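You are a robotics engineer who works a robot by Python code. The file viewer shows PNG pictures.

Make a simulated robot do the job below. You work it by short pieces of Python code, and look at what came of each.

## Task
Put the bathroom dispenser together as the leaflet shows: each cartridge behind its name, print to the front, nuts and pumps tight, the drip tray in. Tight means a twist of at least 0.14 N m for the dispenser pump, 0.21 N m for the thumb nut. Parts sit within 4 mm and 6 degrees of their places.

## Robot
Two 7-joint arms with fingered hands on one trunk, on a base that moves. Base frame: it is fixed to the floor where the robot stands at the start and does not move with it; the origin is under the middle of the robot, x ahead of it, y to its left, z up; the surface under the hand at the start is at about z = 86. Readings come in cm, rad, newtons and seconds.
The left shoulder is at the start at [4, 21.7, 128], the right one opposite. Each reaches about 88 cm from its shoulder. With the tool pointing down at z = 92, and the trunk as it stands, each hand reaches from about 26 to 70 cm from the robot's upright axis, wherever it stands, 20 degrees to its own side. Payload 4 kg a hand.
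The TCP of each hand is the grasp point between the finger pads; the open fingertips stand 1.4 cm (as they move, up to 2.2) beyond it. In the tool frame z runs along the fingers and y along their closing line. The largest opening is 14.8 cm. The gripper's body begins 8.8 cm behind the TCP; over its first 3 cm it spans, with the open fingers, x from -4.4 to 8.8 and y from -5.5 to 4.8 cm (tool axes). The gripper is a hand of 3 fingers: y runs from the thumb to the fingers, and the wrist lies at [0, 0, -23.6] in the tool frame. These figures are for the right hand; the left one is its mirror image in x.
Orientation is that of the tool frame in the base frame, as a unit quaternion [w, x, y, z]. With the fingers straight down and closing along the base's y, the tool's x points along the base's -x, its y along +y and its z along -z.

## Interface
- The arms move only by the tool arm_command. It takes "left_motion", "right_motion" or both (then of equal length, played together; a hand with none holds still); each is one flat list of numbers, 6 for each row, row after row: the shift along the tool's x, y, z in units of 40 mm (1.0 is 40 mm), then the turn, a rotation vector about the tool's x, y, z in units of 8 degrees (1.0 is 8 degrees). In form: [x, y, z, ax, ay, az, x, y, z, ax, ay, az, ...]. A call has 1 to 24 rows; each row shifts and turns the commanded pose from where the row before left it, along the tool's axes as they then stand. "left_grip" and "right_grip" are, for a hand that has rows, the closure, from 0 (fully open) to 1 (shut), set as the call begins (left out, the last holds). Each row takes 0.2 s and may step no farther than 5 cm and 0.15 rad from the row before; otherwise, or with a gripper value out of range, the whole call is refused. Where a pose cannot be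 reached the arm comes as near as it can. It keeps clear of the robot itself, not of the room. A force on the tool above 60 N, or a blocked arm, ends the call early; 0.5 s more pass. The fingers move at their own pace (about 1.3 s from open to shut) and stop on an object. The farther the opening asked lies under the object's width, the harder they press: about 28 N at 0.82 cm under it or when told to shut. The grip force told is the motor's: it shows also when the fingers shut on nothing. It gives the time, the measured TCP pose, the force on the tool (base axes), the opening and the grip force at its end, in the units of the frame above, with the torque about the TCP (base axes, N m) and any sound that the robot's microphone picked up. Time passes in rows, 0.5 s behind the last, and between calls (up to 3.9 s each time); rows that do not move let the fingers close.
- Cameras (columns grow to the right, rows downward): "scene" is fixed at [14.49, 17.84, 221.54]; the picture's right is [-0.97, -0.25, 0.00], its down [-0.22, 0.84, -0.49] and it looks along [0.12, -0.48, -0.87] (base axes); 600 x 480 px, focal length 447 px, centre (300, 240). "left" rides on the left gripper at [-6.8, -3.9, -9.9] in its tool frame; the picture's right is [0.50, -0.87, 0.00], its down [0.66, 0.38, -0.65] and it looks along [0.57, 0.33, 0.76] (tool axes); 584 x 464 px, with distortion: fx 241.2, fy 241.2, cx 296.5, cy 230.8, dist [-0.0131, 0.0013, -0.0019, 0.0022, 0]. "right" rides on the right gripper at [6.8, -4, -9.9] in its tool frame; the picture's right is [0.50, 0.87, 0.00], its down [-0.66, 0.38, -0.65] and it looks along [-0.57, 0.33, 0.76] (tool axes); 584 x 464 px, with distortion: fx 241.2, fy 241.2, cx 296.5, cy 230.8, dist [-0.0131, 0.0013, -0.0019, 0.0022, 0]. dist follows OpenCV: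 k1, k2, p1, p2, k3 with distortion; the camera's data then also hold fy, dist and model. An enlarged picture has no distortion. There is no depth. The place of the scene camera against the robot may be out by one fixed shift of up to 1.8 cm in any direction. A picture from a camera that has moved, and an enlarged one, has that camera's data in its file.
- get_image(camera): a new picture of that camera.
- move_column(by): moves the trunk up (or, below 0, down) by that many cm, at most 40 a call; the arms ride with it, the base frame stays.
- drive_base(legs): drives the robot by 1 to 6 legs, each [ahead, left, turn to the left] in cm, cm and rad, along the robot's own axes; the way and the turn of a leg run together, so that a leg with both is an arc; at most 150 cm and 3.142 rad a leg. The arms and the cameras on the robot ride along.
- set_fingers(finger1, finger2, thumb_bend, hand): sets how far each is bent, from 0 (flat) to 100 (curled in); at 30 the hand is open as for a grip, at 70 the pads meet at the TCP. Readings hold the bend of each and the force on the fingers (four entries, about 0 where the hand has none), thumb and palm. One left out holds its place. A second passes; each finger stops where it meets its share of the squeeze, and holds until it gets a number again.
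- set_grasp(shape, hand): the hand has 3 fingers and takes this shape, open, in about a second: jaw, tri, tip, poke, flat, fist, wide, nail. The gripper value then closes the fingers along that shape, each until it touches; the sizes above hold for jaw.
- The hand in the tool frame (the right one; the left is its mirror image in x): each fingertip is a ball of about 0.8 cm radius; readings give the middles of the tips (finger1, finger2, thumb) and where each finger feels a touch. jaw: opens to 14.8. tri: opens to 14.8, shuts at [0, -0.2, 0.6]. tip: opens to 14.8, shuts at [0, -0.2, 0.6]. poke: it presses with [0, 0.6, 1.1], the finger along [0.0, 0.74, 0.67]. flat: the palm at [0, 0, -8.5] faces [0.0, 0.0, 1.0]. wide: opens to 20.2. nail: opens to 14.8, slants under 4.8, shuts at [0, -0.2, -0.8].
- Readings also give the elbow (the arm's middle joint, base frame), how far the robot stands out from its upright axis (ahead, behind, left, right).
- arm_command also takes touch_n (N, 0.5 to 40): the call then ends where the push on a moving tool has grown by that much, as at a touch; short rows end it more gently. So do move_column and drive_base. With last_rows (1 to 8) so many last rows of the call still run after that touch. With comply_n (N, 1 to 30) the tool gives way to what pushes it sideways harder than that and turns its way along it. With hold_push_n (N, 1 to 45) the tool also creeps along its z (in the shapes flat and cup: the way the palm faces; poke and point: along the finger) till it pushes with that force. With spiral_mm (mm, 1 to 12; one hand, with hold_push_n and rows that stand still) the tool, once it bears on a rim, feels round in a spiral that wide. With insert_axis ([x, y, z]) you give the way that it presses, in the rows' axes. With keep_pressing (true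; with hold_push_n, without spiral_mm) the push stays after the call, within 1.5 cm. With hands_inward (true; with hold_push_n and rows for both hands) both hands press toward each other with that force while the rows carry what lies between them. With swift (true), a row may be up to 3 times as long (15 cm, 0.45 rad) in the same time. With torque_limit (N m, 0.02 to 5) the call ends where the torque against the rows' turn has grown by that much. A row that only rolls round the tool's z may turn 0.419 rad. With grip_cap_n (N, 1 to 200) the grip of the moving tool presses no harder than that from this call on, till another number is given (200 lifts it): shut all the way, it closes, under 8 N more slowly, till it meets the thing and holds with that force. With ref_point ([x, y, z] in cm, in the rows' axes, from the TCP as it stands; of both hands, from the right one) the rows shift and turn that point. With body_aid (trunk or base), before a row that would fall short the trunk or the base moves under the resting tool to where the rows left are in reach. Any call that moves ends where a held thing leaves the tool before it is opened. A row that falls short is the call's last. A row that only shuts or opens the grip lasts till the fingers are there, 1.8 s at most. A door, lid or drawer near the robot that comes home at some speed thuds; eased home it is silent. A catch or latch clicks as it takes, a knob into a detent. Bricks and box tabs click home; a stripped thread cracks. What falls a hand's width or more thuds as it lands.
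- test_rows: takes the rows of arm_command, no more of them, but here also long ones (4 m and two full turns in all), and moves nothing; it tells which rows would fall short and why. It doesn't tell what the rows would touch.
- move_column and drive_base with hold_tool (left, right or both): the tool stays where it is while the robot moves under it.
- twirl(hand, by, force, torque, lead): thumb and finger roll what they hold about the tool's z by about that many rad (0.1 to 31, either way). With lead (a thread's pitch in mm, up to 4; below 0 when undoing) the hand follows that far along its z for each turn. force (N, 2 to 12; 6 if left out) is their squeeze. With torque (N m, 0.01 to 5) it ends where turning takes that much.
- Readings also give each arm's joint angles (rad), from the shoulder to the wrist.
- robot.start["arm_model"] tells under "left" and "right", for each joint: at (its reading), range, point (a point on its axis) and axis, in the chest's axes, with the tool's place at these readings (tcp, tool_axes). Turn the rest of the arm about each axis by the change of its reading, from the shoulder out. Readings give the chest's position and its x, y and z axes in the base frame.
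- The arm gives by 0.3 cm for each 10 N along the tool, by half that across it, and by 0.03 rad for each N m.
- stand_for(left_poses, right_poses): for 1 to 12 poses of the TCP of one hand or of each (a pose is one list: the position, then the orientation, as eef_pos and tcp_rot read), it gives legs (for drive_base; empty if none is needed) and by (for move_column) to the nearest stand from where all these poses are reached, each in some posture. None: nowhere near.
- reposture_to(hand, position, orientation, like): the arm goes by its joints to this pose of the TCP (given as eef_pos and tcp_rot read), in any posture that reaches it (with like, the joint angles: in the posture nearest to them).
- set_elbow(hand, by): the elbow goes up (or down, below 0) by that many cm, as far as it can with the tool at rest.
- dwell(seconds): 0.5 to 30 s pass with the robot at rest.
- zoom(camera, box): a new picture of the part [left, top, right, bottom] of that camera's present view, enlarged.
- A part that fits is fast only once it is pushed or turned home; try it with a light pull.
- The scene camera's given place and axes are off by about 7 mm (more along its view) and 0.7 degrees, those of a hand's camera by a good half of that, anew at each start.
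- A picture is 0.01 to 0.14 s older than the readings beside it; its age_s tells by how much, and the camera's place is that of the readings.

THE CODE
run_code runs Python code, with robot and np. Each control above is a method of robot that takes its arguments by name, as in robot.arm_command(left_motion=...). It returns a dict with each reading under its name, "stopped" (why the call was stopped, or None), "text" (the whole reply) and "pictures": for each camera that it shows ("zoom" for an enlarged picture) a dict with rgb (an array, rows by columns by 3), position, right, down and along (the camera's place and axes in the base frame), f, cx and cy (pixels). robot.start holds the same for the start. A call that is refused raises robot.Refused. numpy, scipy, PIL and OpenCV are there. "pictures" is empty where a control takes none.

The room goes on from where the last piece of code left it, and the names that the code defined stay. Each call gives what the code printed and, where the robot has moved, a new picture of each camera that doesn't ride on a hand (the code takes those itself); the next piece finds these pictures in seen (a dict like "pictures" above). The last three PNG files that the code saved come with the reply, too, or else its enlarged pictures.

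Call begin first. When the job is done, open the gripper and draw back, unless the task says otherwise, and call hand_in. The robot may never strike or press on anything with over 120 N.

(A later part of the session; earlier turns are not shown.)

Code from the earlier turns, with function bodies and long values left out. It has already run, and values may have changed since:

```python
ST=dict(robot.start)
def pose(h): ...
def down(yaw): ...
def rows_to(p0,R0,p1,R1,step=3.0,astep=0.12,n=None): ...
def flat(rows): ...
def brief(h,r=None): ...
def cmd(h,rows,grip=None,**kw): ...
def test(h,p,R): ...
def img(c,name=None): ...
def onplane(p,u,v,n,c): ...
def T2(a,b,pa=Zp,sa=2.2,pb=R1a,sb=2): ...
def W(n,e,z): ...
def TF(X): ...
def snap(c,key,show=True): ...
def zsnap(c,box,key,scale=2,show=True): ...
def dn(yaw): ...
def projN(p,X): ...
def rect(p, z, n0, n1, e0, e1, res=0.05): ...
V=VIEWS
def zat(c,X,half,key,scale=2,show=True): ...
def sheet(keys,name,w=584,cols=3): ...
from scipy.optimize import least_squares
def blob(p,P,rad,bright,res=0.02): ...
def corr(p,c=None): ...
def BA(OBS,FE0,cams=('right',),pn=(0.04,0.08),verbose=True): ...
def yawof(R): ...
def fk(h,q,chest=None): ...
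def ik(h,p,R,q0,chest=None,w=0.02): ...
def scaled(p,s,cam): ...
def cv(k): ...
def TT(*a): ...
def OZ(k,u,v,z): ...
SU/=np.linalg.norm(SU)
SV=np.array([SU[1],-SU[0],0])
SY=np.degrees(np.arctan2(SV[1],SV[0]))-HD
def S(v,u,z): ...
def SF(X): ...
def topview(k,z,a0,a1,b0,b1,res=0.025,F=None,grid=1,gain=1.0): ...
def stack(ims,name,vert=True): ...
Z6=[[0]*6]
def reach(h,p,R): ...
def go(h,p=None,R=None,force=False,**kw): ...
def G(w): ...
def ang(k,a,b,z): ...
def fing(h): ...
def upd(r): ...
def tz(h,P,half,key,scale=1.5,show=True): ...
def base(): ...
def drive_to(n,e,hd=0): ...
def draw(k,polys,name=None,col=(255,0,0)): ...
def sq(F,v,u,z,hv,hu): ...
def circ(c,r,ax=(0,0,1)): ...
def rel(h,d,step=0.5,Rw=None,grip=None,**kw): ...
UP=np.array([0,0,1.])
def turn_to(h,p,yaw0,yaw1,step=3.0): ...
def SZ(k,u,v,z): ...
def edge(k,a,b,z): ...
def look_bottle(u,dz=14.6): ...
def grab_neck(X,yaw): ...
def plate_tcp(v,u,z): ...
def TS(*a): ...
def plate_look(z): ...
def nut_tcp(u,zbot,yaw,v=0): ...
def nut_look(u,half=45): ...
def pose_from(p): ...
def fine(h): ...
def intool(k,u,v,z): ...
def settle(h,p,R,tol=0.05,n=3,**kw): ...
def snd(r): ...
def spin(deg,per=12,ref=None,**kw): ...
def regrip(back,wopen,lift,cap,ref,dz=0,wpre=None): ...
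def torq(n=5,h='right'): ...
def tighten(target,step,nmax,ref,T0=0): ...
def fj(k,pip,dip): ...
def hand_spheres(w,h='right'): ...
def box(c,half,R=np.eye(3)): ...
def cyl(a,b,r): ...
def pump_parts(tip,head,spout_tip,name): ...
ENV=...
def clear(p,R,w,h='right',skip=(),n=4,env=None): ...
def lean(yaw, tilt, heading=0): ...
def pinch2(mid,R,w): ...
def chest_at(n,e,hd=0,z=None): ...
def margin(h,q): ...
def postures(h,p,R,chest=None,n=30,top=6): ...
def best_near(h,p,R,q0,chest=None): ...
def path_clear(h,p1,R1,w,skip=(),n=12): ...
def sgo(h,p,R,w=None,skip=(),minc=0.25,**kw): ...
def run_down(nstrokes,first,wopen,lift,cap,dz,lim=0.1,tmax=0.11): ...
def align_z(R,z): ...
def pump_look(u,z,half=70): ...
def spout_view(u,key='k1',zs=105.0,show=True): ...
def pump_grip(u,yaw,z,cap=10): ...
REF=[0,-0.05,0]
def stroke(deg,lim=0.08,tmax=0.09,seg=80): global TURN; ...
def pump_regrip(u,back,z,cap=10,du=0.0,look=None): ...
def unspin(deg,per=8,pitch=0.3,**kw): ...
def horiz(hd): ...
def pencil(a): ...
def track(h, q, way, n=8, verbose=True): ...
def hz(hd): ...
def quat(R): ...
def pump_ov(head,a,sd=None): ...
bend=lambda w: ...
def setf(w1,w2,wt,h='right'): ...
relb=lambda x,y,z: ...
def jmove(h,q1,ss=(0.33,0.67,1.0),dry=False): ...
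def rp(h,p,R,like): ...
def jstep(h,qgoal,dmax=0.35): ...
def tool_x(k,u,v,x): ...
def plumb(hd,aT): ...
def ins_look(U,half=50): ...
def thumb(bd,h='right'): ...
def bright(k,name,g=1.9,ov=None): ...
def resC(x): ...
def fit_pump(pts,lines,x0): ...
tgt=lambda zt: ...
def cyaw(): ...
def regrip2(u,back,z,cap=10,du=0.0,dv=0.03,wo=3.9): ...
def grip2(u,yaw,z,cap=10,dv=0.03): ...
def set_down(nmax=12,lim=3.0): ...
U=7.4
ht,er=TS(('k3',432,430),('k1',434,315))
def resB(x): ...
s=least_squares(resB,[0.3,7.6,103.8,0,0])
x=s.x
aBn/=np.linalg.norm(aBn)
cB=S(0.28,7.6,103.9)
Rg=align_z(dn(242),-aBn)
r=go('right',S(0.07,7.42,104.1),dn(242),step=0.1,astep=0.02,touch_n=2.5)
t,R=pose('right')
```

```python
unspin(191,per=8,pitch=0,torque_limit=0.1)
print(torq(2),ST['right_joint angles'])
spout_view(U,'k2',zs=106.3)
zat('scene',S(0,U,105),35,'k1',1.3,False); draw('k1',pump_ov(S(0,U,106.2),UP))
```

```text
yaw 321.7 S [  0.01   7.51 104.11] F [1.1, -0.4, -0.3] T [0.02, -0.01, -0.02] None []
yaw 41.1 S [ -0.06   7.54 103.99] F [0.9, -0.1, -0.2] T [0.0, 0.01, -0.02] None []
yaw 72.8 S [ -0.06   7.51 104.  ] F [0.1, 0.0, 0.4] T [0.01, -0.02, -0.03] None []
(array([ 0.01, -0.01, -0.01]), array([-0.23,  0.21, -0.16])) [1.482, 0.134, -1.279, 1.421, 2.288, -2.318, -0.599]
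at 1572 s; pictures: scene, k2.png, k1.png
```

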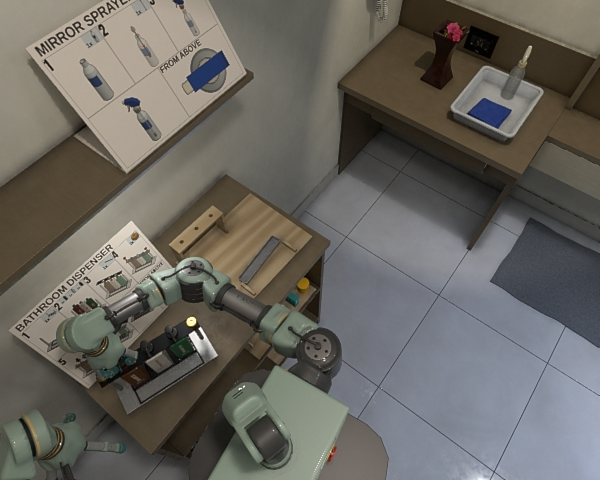

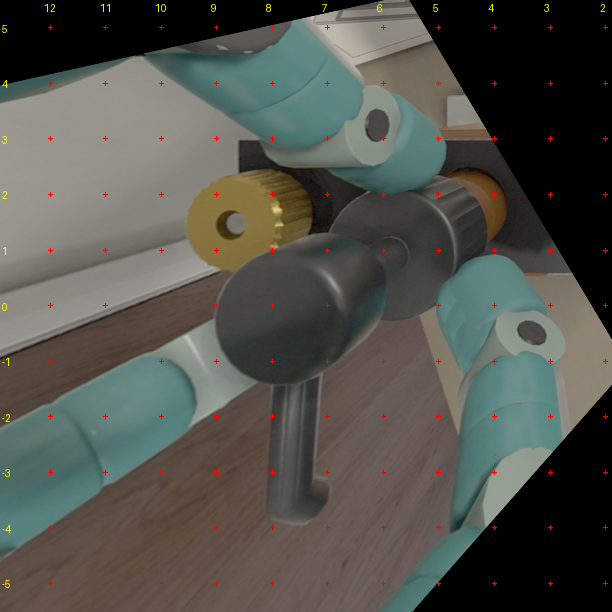

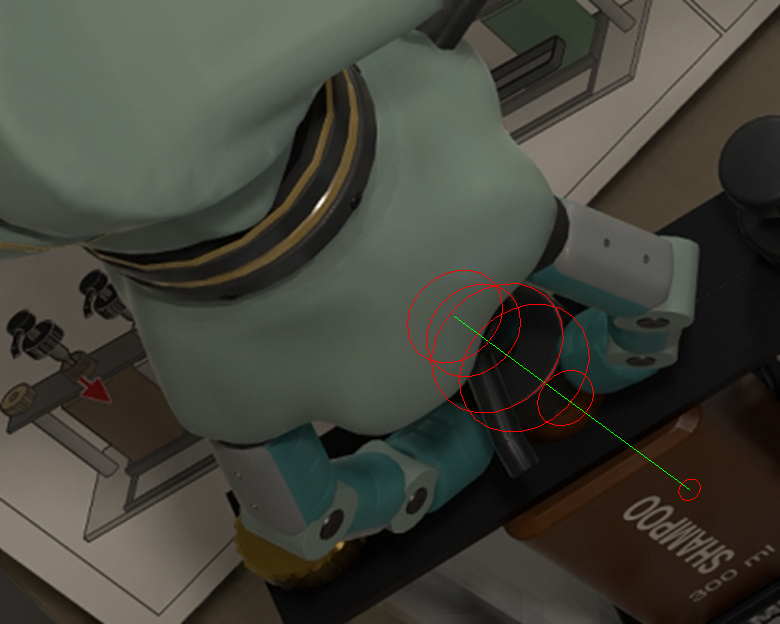

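```python
spin(2.5,per=3,ref=REF)
t,R=fine('right'); d_=S(0.08,7.43,t[2])-t; print(d_); rel('right',d_,step=0.2)
ok=set_down(14,2.5)
z=fine('right')[0][2]; print(z)
spout_view(U,'k2',zs=105.5)
zat('right',S(0,U,102.5),50,'k3',1.3,False); bright('k3','k3.png',1.6)
```

```text
yaw 70.5 S [ -0.06   7.53 104.03] F [-0.3, -0.5, 0.3] T [0.02, 0.0, 0.02] None []
[ 0.14 -0.22  0.  ]
right S [  0.11   7.41 104.17] T [ 64.36  27.49 104.17] moved [ 0.15 -0.26  0.11] F [0.3, -0.2, 0.3] stop None
[  0.07   7.33 103.99] [ 0.   -0.01  0.  ] [-0.09 -0.24  0.16] []
[  0.31   7.22 103.82] [-0.01  0.01  0.04] [ 0.11  0.14 -0.15] []
[  0.15   7.38 103.91] [0.03 0.03 0.01] [ 0.3  -0.3   1.11] []
[  0.11   7.3  103.74] [ 0.02  0.01 -0.01] [ 0.6  -0.28  1.89] []
[  0.11   7.29 103.67] [0.03 0.02 0.01] [-0.2  -0.17  4.17] []
103.66611587280582
at 1582 s; pictures: scene, k2.png, k3.png
```

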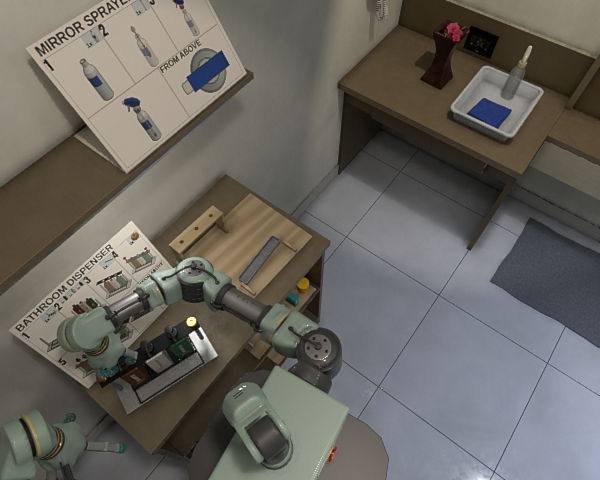

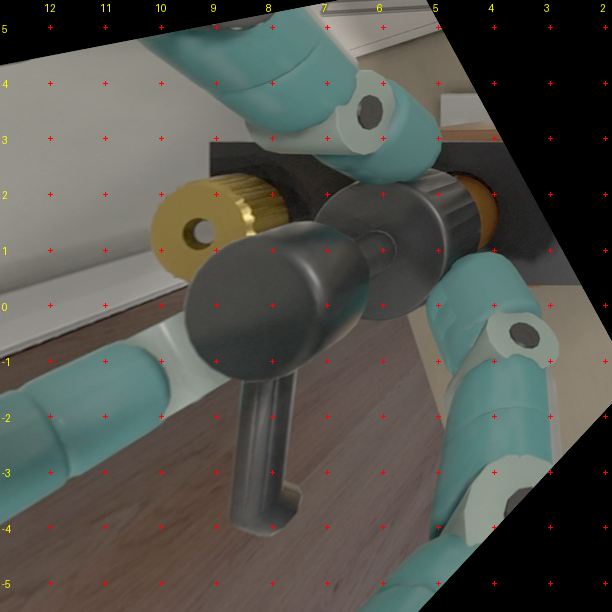

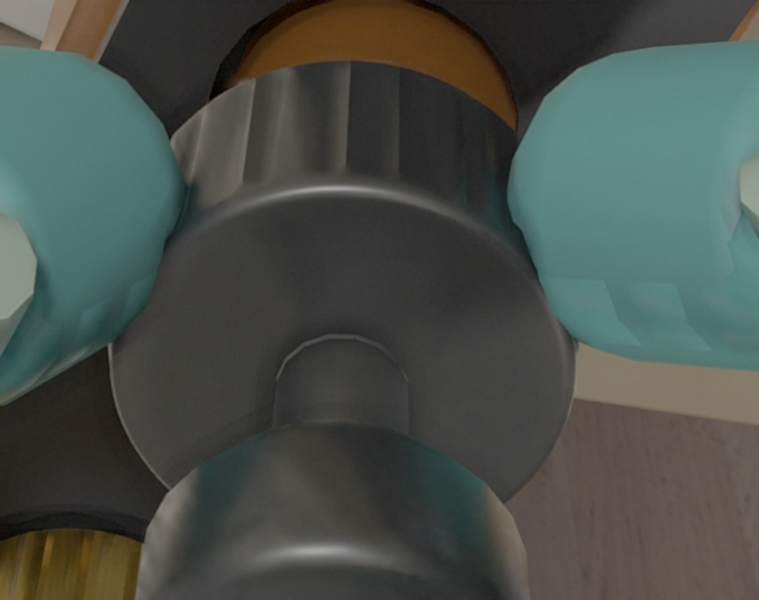

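```python
cmd('right',[[0,0,-0.15/4,0,0,0]]*2)
rel('right',-SV*0.16+SU*0.05,step=0.2)
ok=set_down(14,2.5)
z=fine('right')[0][2]; print(z)
spout_view(U,'k2',zs=105.5)
zat('right',S(0,U,102.5),50,'k3',1.3,False); bright('k3','k3.png',1.6)
```

```text
right S [ -0.01   7.37 104.01] T [ 64.24  27.49 104.01] moved [-0.01  0.15  0.28] F [-0.1, 0.7, 0.2] stop None
[  0.09   7.45 103.7 ] [-0.01 -0.02  0.02] [ 0.   -0.05 -0.27] []
[  0.07   7.44 103.69] [ 0.01  0.03 -0.01] [ 0.19 -0.3   0.96] []
[ -0.06   7.37 103.7 ] [0.04 0.02 0.  ] [ 0.57 -0.36  2.53] []
103.73711913878817
at 1588 s; pictures: scene, k2.png, k3.png
```

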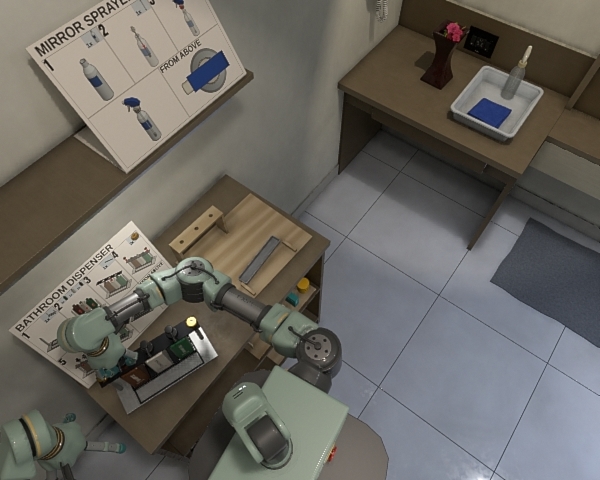

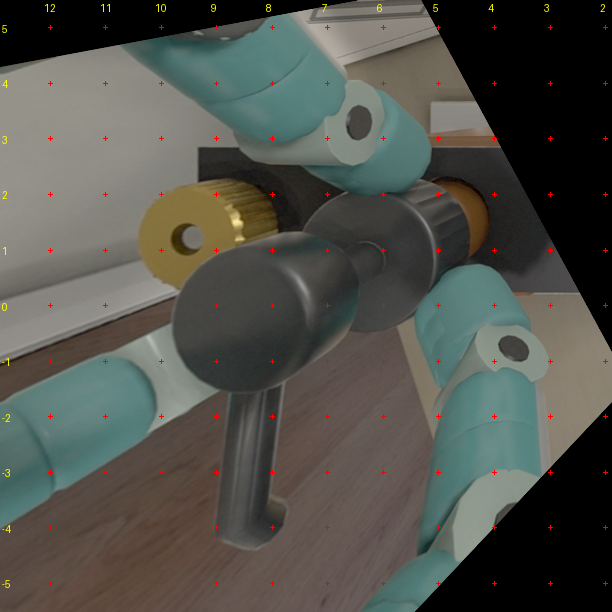

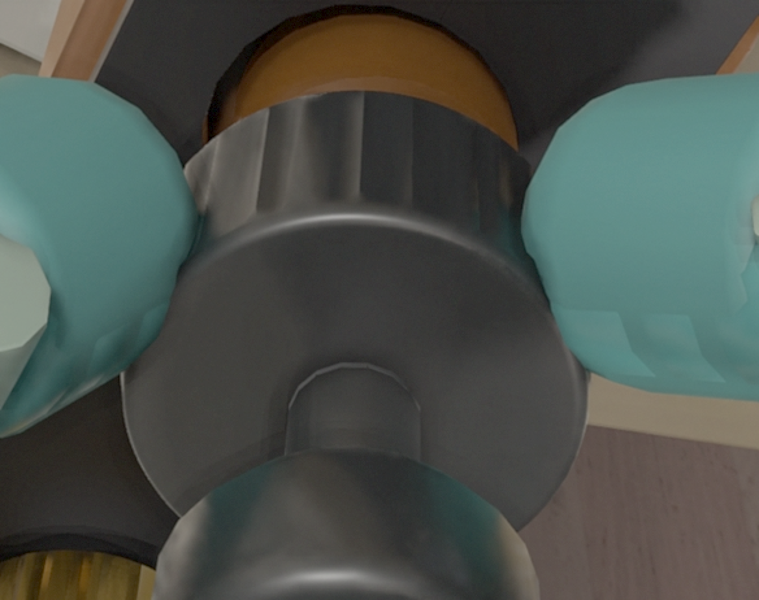

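```python
def cfit(k,pts,z,r=None):
    P_=np.array([SZ(k,u,v,z)[:2] for u,v in pts])
    if r is None: s=least_squares(lambda x: np.linalg.norm(P_-x[:2],axis=1)-x[2],[0,7.4,1.2])
    else: s=least_squares(lambda x: np.linalg.norm(P_-x[:2],axis=1)-r,[0,7.4])
    return np.round(s.x,2),np.round(s.fun,2)
print('neck foot',cfit('k3',[(365,14),(300,28),(250,68),(225,110),(430,25),(480,58),(510,105),(517,140)],99.9))
print('hole',cfit('k3',[(355,5),(280,20),(228,65),(205,125),(430,17),(490,58),(516,120)],99.95))
print('collar bottom',cfit('k3',[(358,92),(280,104),(200,152),(440,105),(520,152)],102.1,1.55),cfit('k3',[(358,92),(280,104),(200,152),(440,105),(520,152)],102.1))
print('collar top',cfit('k3',[(122,380),(588,385),(135,450),(165,505),(565,480),(530,525)],103.85,1.55),cfit('k3',[(122,380),(588,385),(135,450),(165,505),(565,480),(530,525),(355,213)],103.85))
print(SF(pose_from(V['k3'])[0]))
```

```text
neck foot (array([0.01, 7.63, 1.25]), array([-0.  ,  0.  , -0.01,  0.01,  0.  ,  0.  , -0.  , -0.  ]))
hole (array([0.09, 7.62, 1.33]), array([-0.02,  0.01,  0.01, -0.01, -0.  ,  0.02, -0.01]))
collar bottom (array([0.15, 7.51]), array([-0.01,  0.  ,  0.01, -0.  ,  0.01])) (array([0.12, 7.55, 1.6 ]), array([-0.,  0., -0., -0.,  0.]))
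collar top (array([0.2 , 7.45]), array([ 0.02,  0.  , -0.02,  0.  , -0.01,  0.01])) (array([0.2 , 7.44, 1.55]), array([ 0.01, -0.  , -0.02,  0.  , -0.01,  0.01,  0.  ]))
[ -0.02   7.63 103.74]
at 1588 s; pictures: none, as the robot has not moved
```

```python
cmd('right',[[0,0,-0.13/4,0,0,0]]*2)
rel('right',-SV*0.13+SU*0.11,step=0.2)
ok=set_down(14,2.5)
z=fine('right')[0][2]; print(z)
spout_view(U,'k2',zs=105.5)
zat('right',S(0,U,102.5),50,'k3',1.3,False); bright('k3','k3.png',1.6)
```

```text
right S [ -0.13   7.59 103.9 ] T [ 64.19  27.73 103.9 ] moved [0.08 0.01 0.18] F [-0.7, -0.4, -0.9] stop None
[ -0.21   7.59 103.82] [-0.01  0.01 -0.01] [-0.22  0.4   0.73] []
[ -0.19   7.56 103.62] [-0.    0.01 -0.01] [-0.16 -0.01 -0.43] []
[ -0.07   7.41 103.54] [ 0.01  0.01 -0.01] [-0.06  0.33 -0.33] []
[ -0.15   7.56 103.4 ] [ 0.   -0.01 -0.02] [-0.15 -0.22 -0.24] []
[ -0.15   7.56 103.26] [-0.01  0.01  0.01] [ 0.19  0.19 -0.23] []
[ -0.19   7.47 103.19] [-0.01  0.01 -0.01] [ 0.17 -0.07 -0.16] []
[  0.05   7.55 103.08] [ 0.01 -0.01  0.  ] [ 0.12  0.03 -0.07] []
[ -0.2    7.67 102.95] [-0.01 -0.01 -0.01] [-0.33 -0.18 -0.68] []
[ -0.15   7.55 102.87] [-0.01  0.02 -0.01] [-0.64 -0.08  2.47] []
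[ -0.12   7.54 103.06] [-0.03  0.01  0.03] [-0.05 -0.31  3.38] []
103.1436084489431
at 1605 s; pictures: scene, k2.png, k3.png
```

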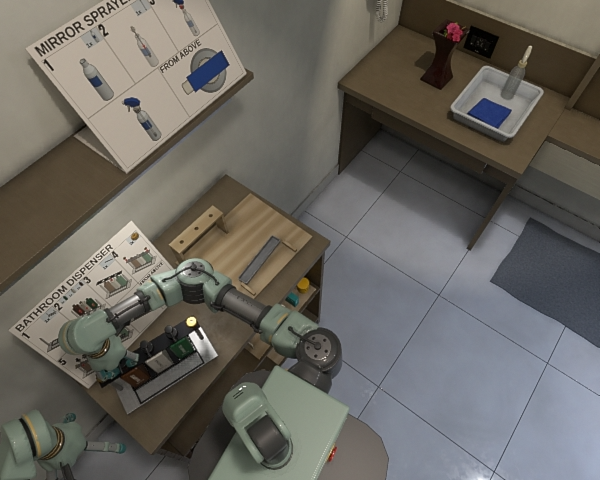

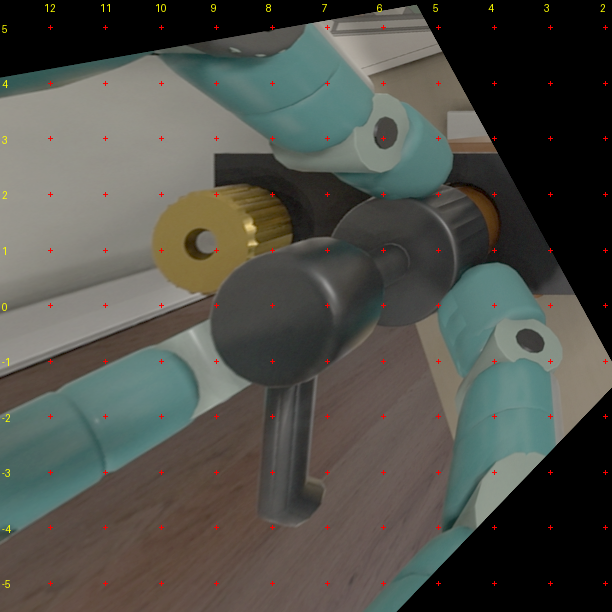

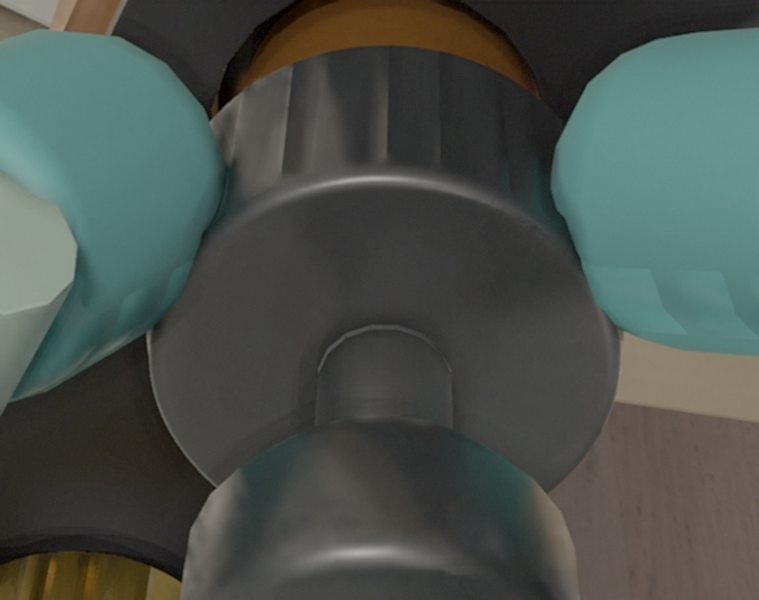

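```python
cmd('right',[[0,0,-0.08/4,0,0,0]])
REF=[0,-0.14,0]; TURN=0
s=stroke(178,lim=0.08,seg=60); print(s,TURN,torq(3),ST['right_joint angles']); assert not s
REF=[0,-0.05,0]
regrip2(U,240,102.95,cap=10,du=0.13,dv=0.02)
s=stroke(240,lim=0.08); print(s,TURN,torq(3)); fing('right')
spout_view(U,'k2',zs=105.2)
```

```text
yaw 10.4 S [  0.     7.62 103.05] F [0.2, -1.1, 1.0] T [-0.03, -0.01, 0.03] None []
yaw 310.4 S [ -0.04   7.62 102.82] F [0.9, -0.7, 1.1] T [0.01, 0.0, 0.04] None []
yaw 252.2 S [  0.22   7.43 102.82] F [-2.0, -1.8, 0.5] T [0.0, 0.0, -0.02] None []
False 178.25470246935615 (array([0.  , 0.02, 0.02]), array([-1.53, -2.09,  1.05])) [1.881, 0.106, -1.972, 1.405, 2.393, -1.525, 2.07]
right S [  0.13   7.35 107.89] T [ 64.36  27.42 107.89] moved [-0.12 -0.04  5.11] F [0.1, 0.0, -0.7] stop None
right p [ 70.1    0.61 108.02] z [-0.01  0.   -1.  ] y [-0.94 -0.33  0.01] F [-1.0, -0.4, 0.3] T [-0.01, 0.0, -0.01] w 3.72 gf 0.1 stop None
   err [ 0.11 -0.06  0.02] deg 0.43
{'bend': [64.0, 63.0, 63.0], 'finger forces': [8.4, 9.4, 0.1, 0.1, 8.8, 0.0], 'fingertips': [[1.8, 1.03, 0.57], [-1.9, 1.05, 0.53], [0.0, -2.13, 0.56]], 'touch': [[1.24, 0.74, 0.5], [-1.45, 0.78, 0.47], [-0.1, -1.53, 0.55]]}
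w 2.7 [-0.2, 0.01, 0.08] [  0.18   7.37 103.03] [1.426, 0.129, -1.223, 1.417, 2.26, -2.375, -1.616]
yaw 51.9 S [  0.18   7.54 102.8 ] F [-3.1, -0.3, 1.4] T [-0.02, 0.03, 0.02] None []
yaw 331.9 S [  0.09   7.45 102.68] F [-4.1, 0.7, 0.6] T [0.01, 0.09, 0.02] None []
yaw 252.2 S [  0.24   7.42 102.74] F [-0.4, 2.5, 0.6] T [0.08, 0.05, 0.01] None []
False 418.25036907277007 (array([0.02, 0.03, 0.02]), array([-1.22,  3.01,  0.6 ]))
{'bend': [64.0, 63.0, 63.0], 'finger forces': [8.8, 9.1, 0.0, 0.1, 9.4, 0.0], 'fingertips': [[1.66, 1.0, 0.41], [-1.96, 1.14, 0.52], [0.01, -2.01, 0.51]], 'touch': [[1.15, 0.74, 0.52], [-1.38, 0.84, 0.49], [-0.1, -1.55, 0.49]]}
at 1639 s; pictures: scene, k2.png
```

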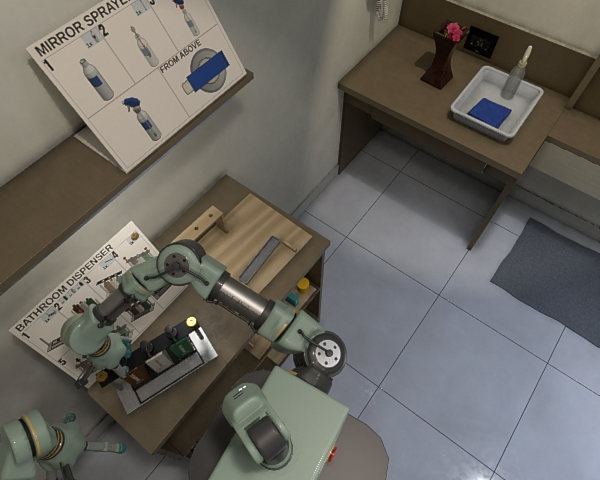

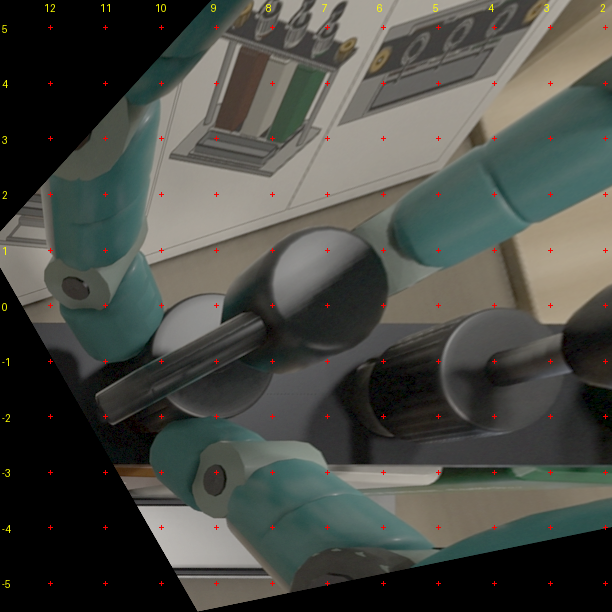

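```python
regrip2(U,240,102.8,cap=10,du=0.13,dv=-0.06)
s=stroke(240,lim=0.08); print(s,TURN,torq(3)); assert not s
regrip2(U,120,102.65,cap=18,du=0.13,dv=-0.03)
s=stroke(36,lim=0.08,seg=36); print(s,TURN,torq(3)); fing('right')
spout_view(U,'k2',zs=105.0)
zat('scene',S(0,U-3,105),35,'k1',1.3,True)
```

```text
right S [  0.57   7.35 107.94] T [ 64.78  27.28 107.94] moved [ 0.15 -0.2   5.35] F [0.3, -0.1, 0.4] stop None
right p [ 70.04   0.62 108.01] z [ 0. -0. -1.] y [-0.94 -0.33  0.  ] F [0.0, -1.1, -0.3] T [-0.01, 0.01, 0.02] w 3.88 gf 0.0 stop None
   err [ 0.11 -0.1   0.01] deg 0.16
{'bend': [63.0, 63.0, 62.0], 'finger forces': [5.6, 5.0, 0.0, 0.0, 4.2, 0.0], 'fingertips': [[1.9, 1.13, 0.44], [-1.8, 1.03, 0.46], [-0.01, -2.14, 0.5]], 'touch': [[1.48, 0.82, 0.39], [-1.3, 0.79, 0.39], [0.03, -1.49, 0.37]]}
w 3.22 [-0.02, -0.39, 0.32] [ -0.08   7.44 102.8 ] [1.422, 0.122, -1.223, 1.419, 2.257, -2.381, -1.606]
yaw 52.4 S [ -0.03   7.55 102.68] F [-1.1, -2.3, 1.2] T [0.0, -0.02, 0.03] None []
yaw 332.1 S [ -0.04   7.65 102.62] F [-1.9, -2.4, 1.4] T [-0.05, 0.06, 0.07] None []
yaw 252.0 S [  0.15   7.56 102.37] F [-3.5, -1.7, 0.4] T [-0.04, 0.04, 0.04] None []
False 658.1449132463317 (array([-0.05,  0.06,  0.01]), array([-3.18, -2.16,  1.21]))
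right S [ -0.08   7.5  107.95] T [ 64.21  27.63 107.95] moved [-0.15 -0.03  5.58] F [-0.3, 0.8, 0.5] stop None
right p [ 69.95   0.76 107.97] z [-0.  0. -1.] y [ 0.18  0.98 -0.  ] F [-1.0, -0.5, -0.5] T [0.01, 0.01, 0.01] w 3.88 gf 0.1 stop None
   err [-0.01  0.06 -0.03] deg 0.26
{'bend': [64.0, 64.0, 61.0], 'finger forces': [13.9, 13.7, 0.1, 0.1, 14.2, 0.0], 'fingertips': [[1.74, 1.02, 0.38], [-1.65, 1.01, 0.39], [-0.02, -2.2, 0.44]], 'touch': [[1.3, 0.73, 0.44], [-1.29, 0.71, 0.38], [-0.03, -1.76, 0.39]]}
w 3.25 [-0.49, -0.08, 0.21] [  0.1    7.64 102.66] [1.621, 0.155, -1.552, 1.41, 2.258, -1.965, 0.25]
yaw 335.9 S [ -0.01   7.62 102.45] F [-0.1, -1.4, 0.8] T [-0.01, 0.05, 0.01] None []
False 694.4782475505036 (array([0.  , 0.07, 0.04]), array([-0.29, -0.28,  0.89]))
{'bend': [65.0, 64.0, 61.0], 'finger forces': [12.9, 14.6, 0.1, 0.0, 15.6, 0.1], 'fingertips': [[1.74, 1.02, 0.38], [-1.65, 1.01, 0.39], [-0.02, -2.2, 0.44]], 'touch': [[1.33, 0.75, 0.43], [-1.32, 0.78, 0.43], [0.03, -1.72, 0.33]]}
at 1685 s; pictures: scene, k2.png, k1.png
```

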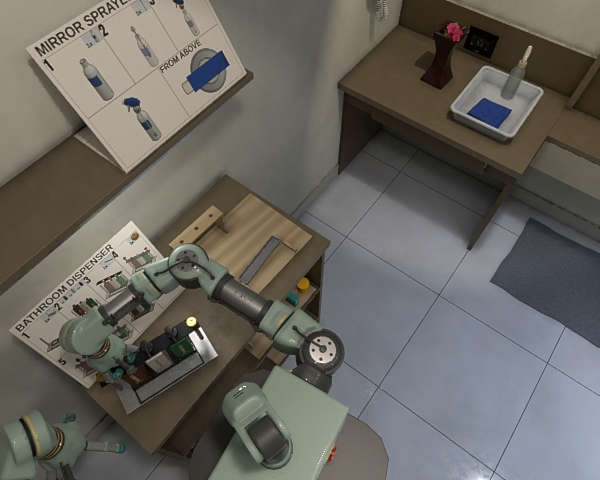

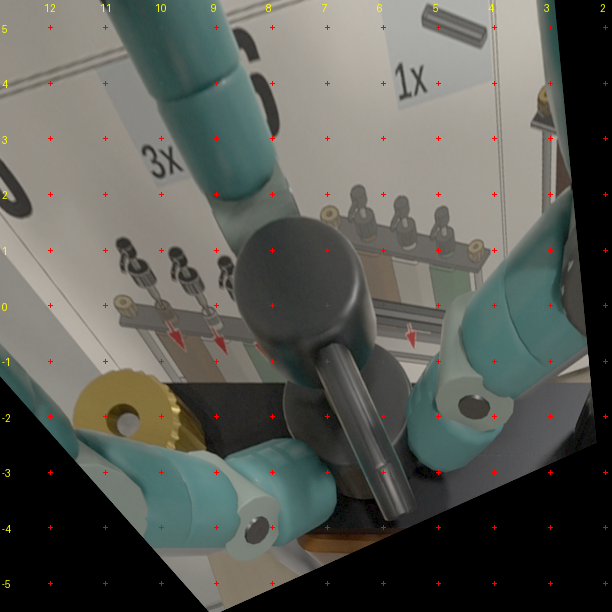

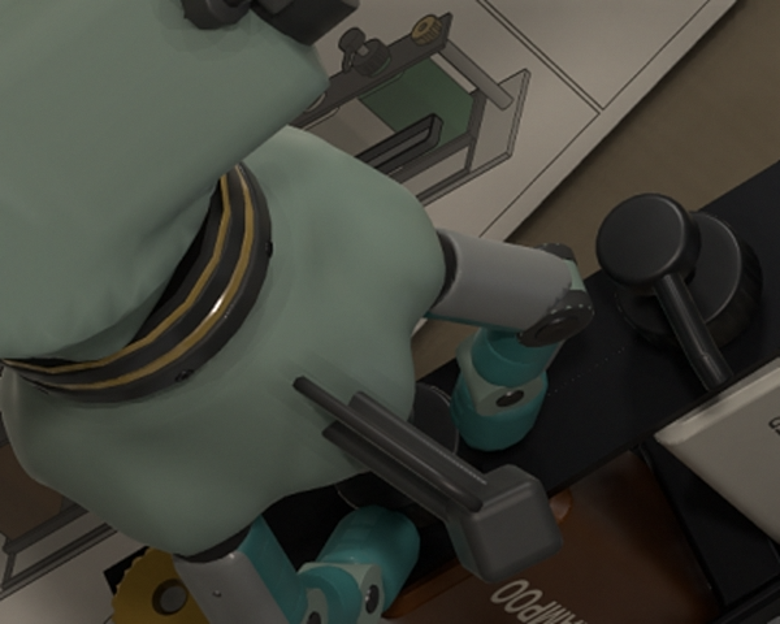

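```python
REF=[0,-0.12,0]
y0=yawof(pose('right')[1])
s=tighten(0.11,4,8,REF)
if s and torq(4)[0][2]<0.195: s=tighten(0.195,2,10,REF)
TURN+=(y0-yawof(pose('right')[1])+30)%360-30
print(s,TURN,torq(10)); fing('right')
spout_view(U,'k2',zs=105.0)
```

```text
0 yaw 332.3 Tz 0.047 [-0.62 -0.61  2.89] [] None
1 yaw 328.3 Tz 0.060 [-0.09 -0.44  3.27] [] None
2 yaw 324.0 Tz 0.090 [-0.12  0.15  2.86] [] None
3 yaw 320.0 Tz 0.109 [ 0.57 -0.91  1.37] [] None
4 yaw 316.1 Tz 0.134 [ 1.33 -1.09  3.21] [] None
0 yaw 314.3 Tz 0.171 [ 0.93 -0.62  1.33] [] None
1 yaw 312.3 Tz 0.171 [ 1.65 -1.69  0.96] [] None
2 yaw 310.4 Tz 0.181 [ 1.05 -1.17  1.44] [] None
3 yaw 308.5 Tz 0.206 [ 1.51 -1.09  1.01] [] None
True 721.9624296855229 (array([ 0.02, -0.02,  0.2 ]), array([ 1.6 , -1.43,  0.89]))
{'bend': [65.0, 65.0, 61.0], 'finger forces': [12.8, 16.0, 0.0, 0.0, 16.5, 0.0], 'fingertips': [[1.7, 1.04, 0.36], [-1.7, 0.87, 0.4], [-0.04, -2.22, 0.4]], 'touch': [[1.29, 0.71, 0.35], [-1.36, 0.72, 0.24], [-0.03, -1.66, 0.4]]}
at 1732 s; pictures: scene, k2.png
```

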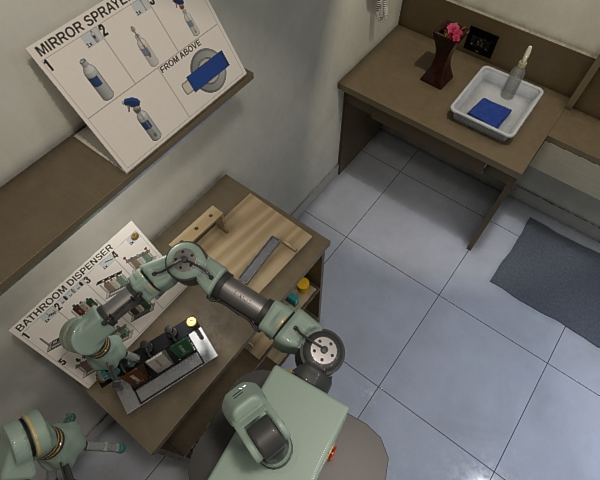

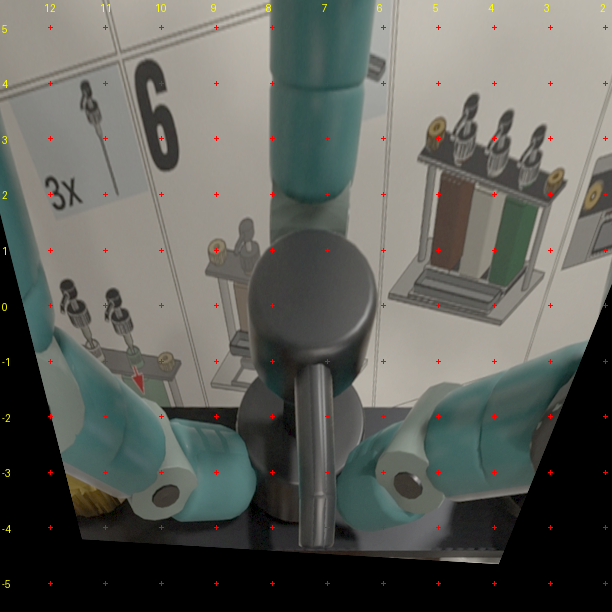

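```python
tighten(0.2,1.5,1,REF)
T1,F1=torq(8); print(T1,F1)
cmd('right',Z6*3,G(3.9)); T0,F0=torq(8); print('zero',T0,F0,'net',T1[2]-T0[2])
r=rel('right',UP*(108.3-pose('right')[0][2]),step=1.0,touch_n=3)
spout_view(U,'k2',zs=105.0)
ENV.update(pump_parts(S(0,7.4,104.9-16.1),S(0,7.4,104.9),S(-4,7.4,104.5),'B'))
rel('right',UP*2.5,step=1.5)
go('right',S(-11,0,111),dn(282),step=2.0)
zat('right',S(-3,0,96),150,'k1',1.6,False); bright('k1','k1.png',1.4)
zat('scene',S(-3,0,96),65,'k3',1.6,False); bright('k3','k3.png',1.4)
```

```text
0 yaw 306.9 Tz 0.210 [ 1.62 -1.42  1.02] [] None
[ 0.02 -0.02  0.21] [ 1.59 -1.47  1.21]
zero [ 0.01 -0.    0.  ] [ 0.12 -0.15 -0.11] net 0.2075
right S [  0.06   7.52 108.25] T [ 64.35  27.6  108.25] moved [ 0.04 -0.02  5.91] F [0.3, -0.8, -0.7] stop None
right S [  0.07   7.45 110.82] T [ 64.34  27.53 110.82] moved [-0.04 -0.06  2.57] F [-0.7, -0.6, -0.4] stop None
right p [ 57.     2.25 110.84] z [ 0. -0. -1.] y [ 0.98 -0.18  0.  ] F [0.5, 0.0, 0.0] T [-0.03, -0.01, 0.02] w 3.96 gf 0.0 stop None
   err [ 0.26  0.04 -0.16] deg 0.30
at 1752 s; pictures: scene, k2.png, k1.png, k3.png
```

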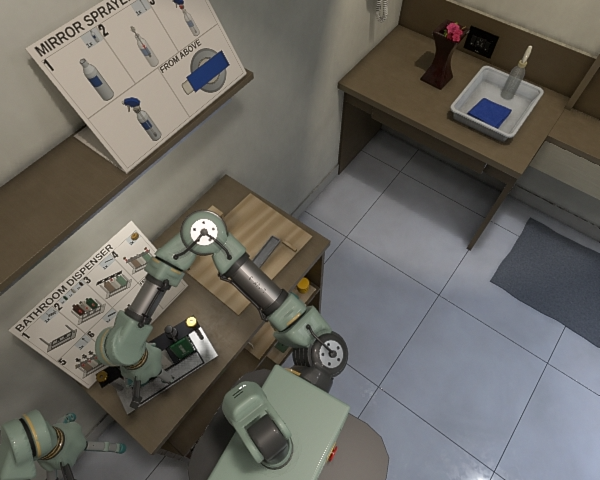

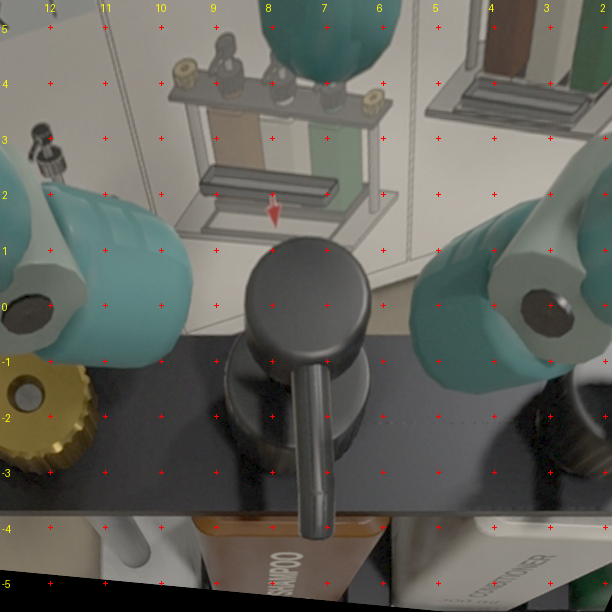

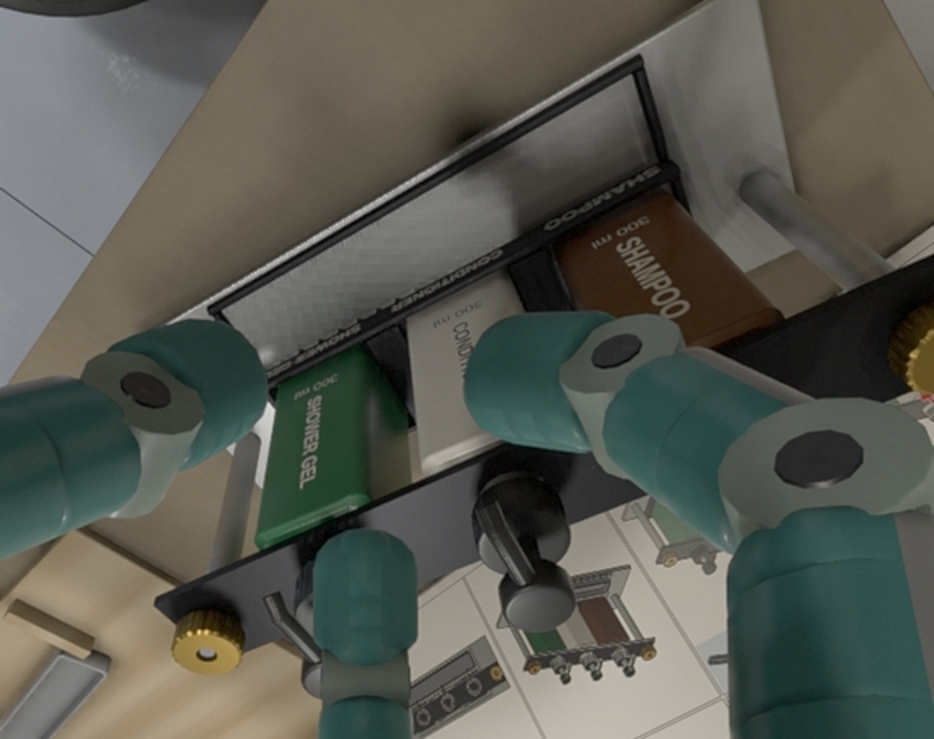

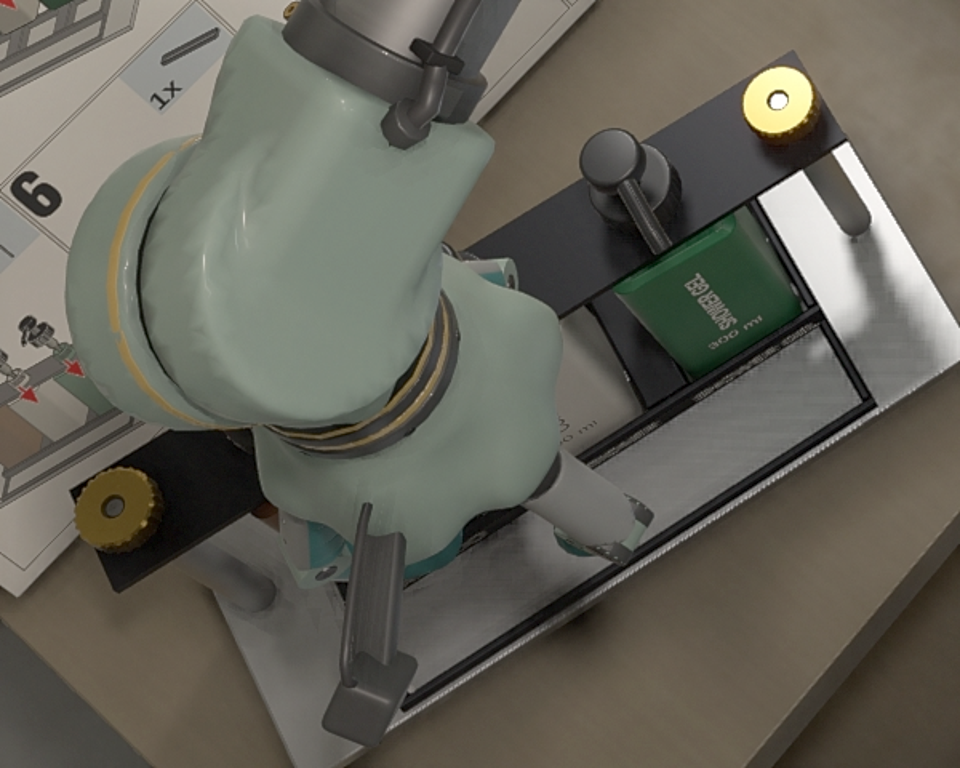

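```python
cmd('right',Z6*3,G(14))
sgo('right',S(-16,0,104),dn(282),step=2.0)
sgo('right',S(-14,-1,96),lean(270+SY+20,10,SY),step=2.0)
zsnap('right',[0,0,584,464],'p0',1.6,False); bright('p0','p0.png',1.4)
for nm,u in (('p1',9),('p2',-9)):
    zat('right',S(-5,u,87.3),60,nm,1.6,False)
I1=topview('p1',87.6,-9,-1.5,6,12.5,res=0.0125,F=S,gain=1.5); I2=topview('p2',87.6,-9,-1.5,-12.5,-6,res=0.0125,F=S,gain=1.5)
stack([I1,I2],'k1.png',False)
for k in ('p1','p2'): print(SF(np.array(cv(k)['position'])))
zat('scene',S(-5,0,88),50,'k3',1.6,False); bright('k3','k3.png',1.4)
```

```text
clear (4.08, 'Cspout2', 'f1_0tip', 0.55)
right p [ 52.64   5.68 103.99] z [ 0.  0. -1.] y [ 0.98 -0.19  0.  ] F [0.0, -0.7, -0.4] T [-0.01, -0.01, -0.02] w 13.95 gf 0.0 stop None
   err [-0.32  0.19 -0.01] deg 0.31
clear (4.68, 'bottles', 'f1_0tip', 1.0)
right p [53.84  3.19 95.97] z [ 0.13 -0.12 -0.98] y [ 0.92 -0.35  0.16] F [0.7, 0.7, 0.1] T [0.01, 0.0, 0.02] w 13.95 gf 0.0 stop None
   err [ 0.02 -0.23 -0.03] deg 0.45
[-21.39   3.84 104.53]
[-21.39   3.84 104.53]
at 1757 s; pictures: scene, p0.png, k1.png, k3.png
```

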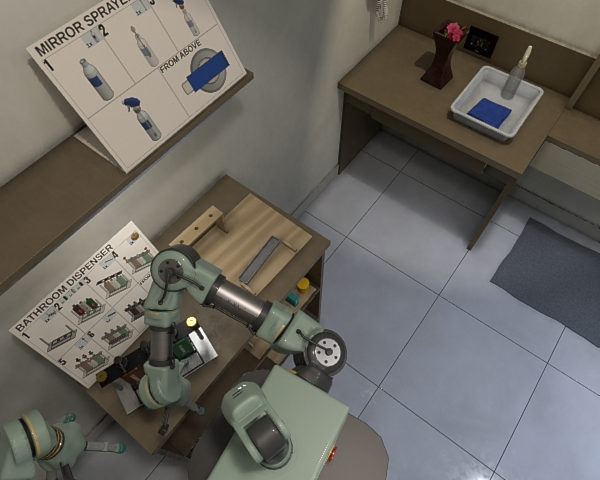

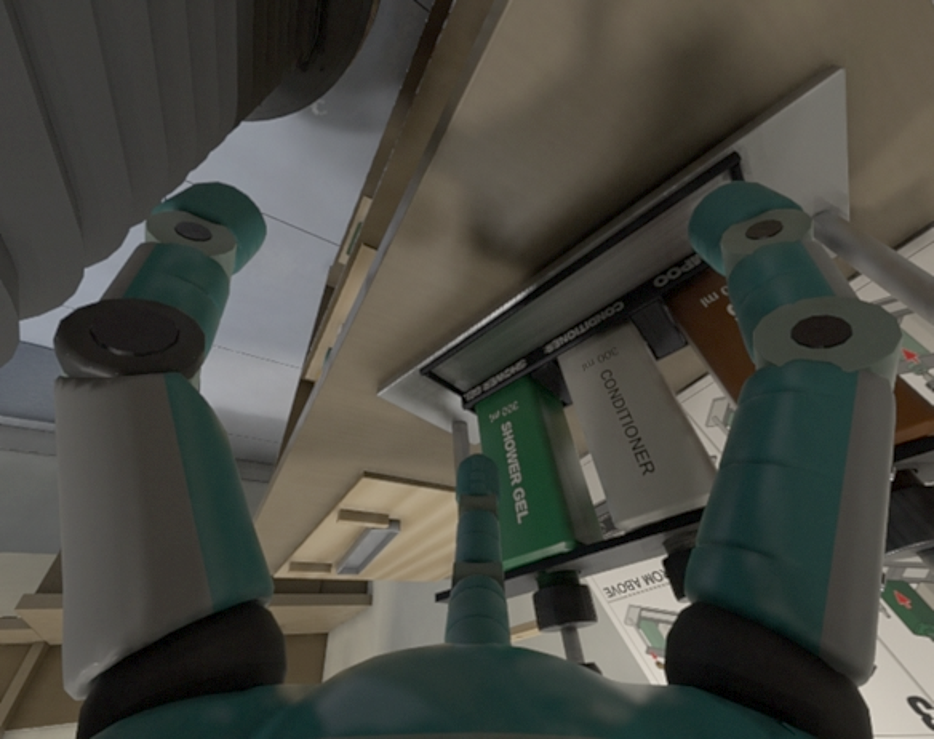

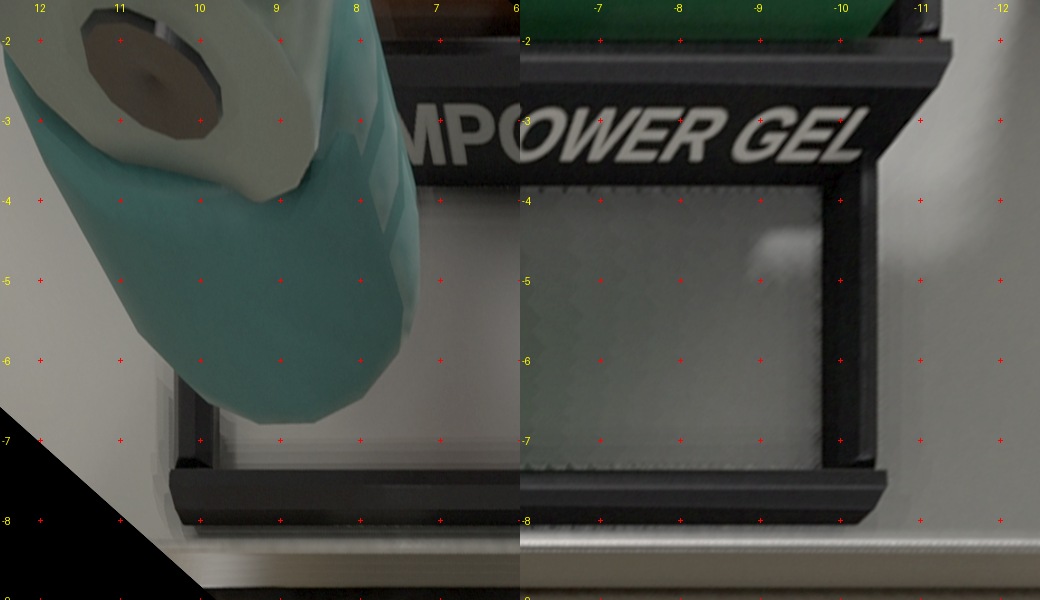

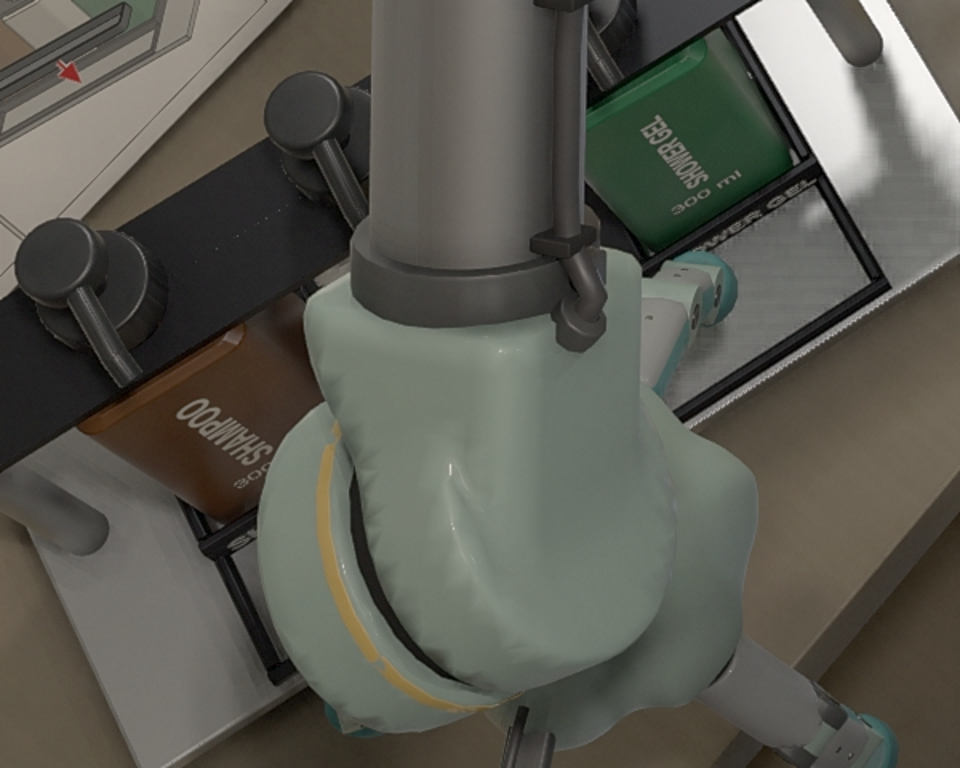

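```python
cmd('right',Z6*3,G(9))
sgo('right',S(-14,-6,98),dn(375),step=2.0)
for nm,u in (('p3',9),('p4',-9)):
    zat('right',S(-5,u,87.3),60,nm,1.6,False)
I1=topview('p3',87.6,-9,-1.5,6,12.5,res=0.0125,F=S,gain=1.5); I2=topview('p4',87.6,-9,-1.5,-12.5,-6,res=0.0125,F=S,gain=1.5)
stack([I1,I2],'k1.png',False); print(SF(np.array(cv('p3')['position'])))
sgo('right',S(-15,-6,110),dn(300),step=2.5)
drive_to(7,-8,6)
print(TF(pose('right')[0]),TF(pose('left')[0]),ST['right_joint angles'])
cmd('right',Z6*2,G(12))
sgo('right',W(61,-24,98),dn(277),step=2.5)
zsnap('right',[0,0,584,464],'t0',1.6,False); bright('t0','t0.png',1.3)
zat('scene',W(60.6,-24,88),45,'t9',1.6,False); bright('t9','t9.png',1.3)
```

```text
clear (4.26, 'Aspout2', 'f1_2', 0.55)
right p [50.62 -0.22 98.18] z [ 0.  0. -1.] y [0.13 0.99 0.  ] F [-0.7, 0.3, -0.7] T [-0.04, 0.02, -0.03] w 8.95 gf 0.2 stop None
   err [0.08 0.13 0.18] deg 0.18
[-17.31 -12.7  107.8 ]
clear (4.85, 'Aspout2', 'f1_1', 0.36)
right p [ 49.77   0.34 109.83] z [-0.  0. -1.] y [ 0.99  0.13 -0.  ] F [0.2, -0.5, 0.4] T [-0.03, -0.02, -0.01] w 8.95 gf 0.1 stop None
   err [-0.01  0.04 -0.17] deg 0.27
base [ 6.42 -7.76  5.68] None [50.2, 27.6, 52.6, 36.6]
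[ 39.67  -8.8  109.76] [ 45.61  17.14 113.01] [2.25, 0.286, -2.007, 2.236, 2.353, -1.225, 1.628]
clear (8.39, 'tray', 'f0_0tip', 1.0)
right p [ 47.07 -45.75  98.13] z [-0. -0. -1.] y [ 0.96 -0.27 -0.  ] F [1.1, 0.0, 0.0] T [0.01, -0.01, 0.01] w 12.01 gf 0.0 stop None
   err [ 0.06 -0.07  0.13] deg 0.27
at 1773 s; pictures: scene, k1.png, t0.png, t9.png
```

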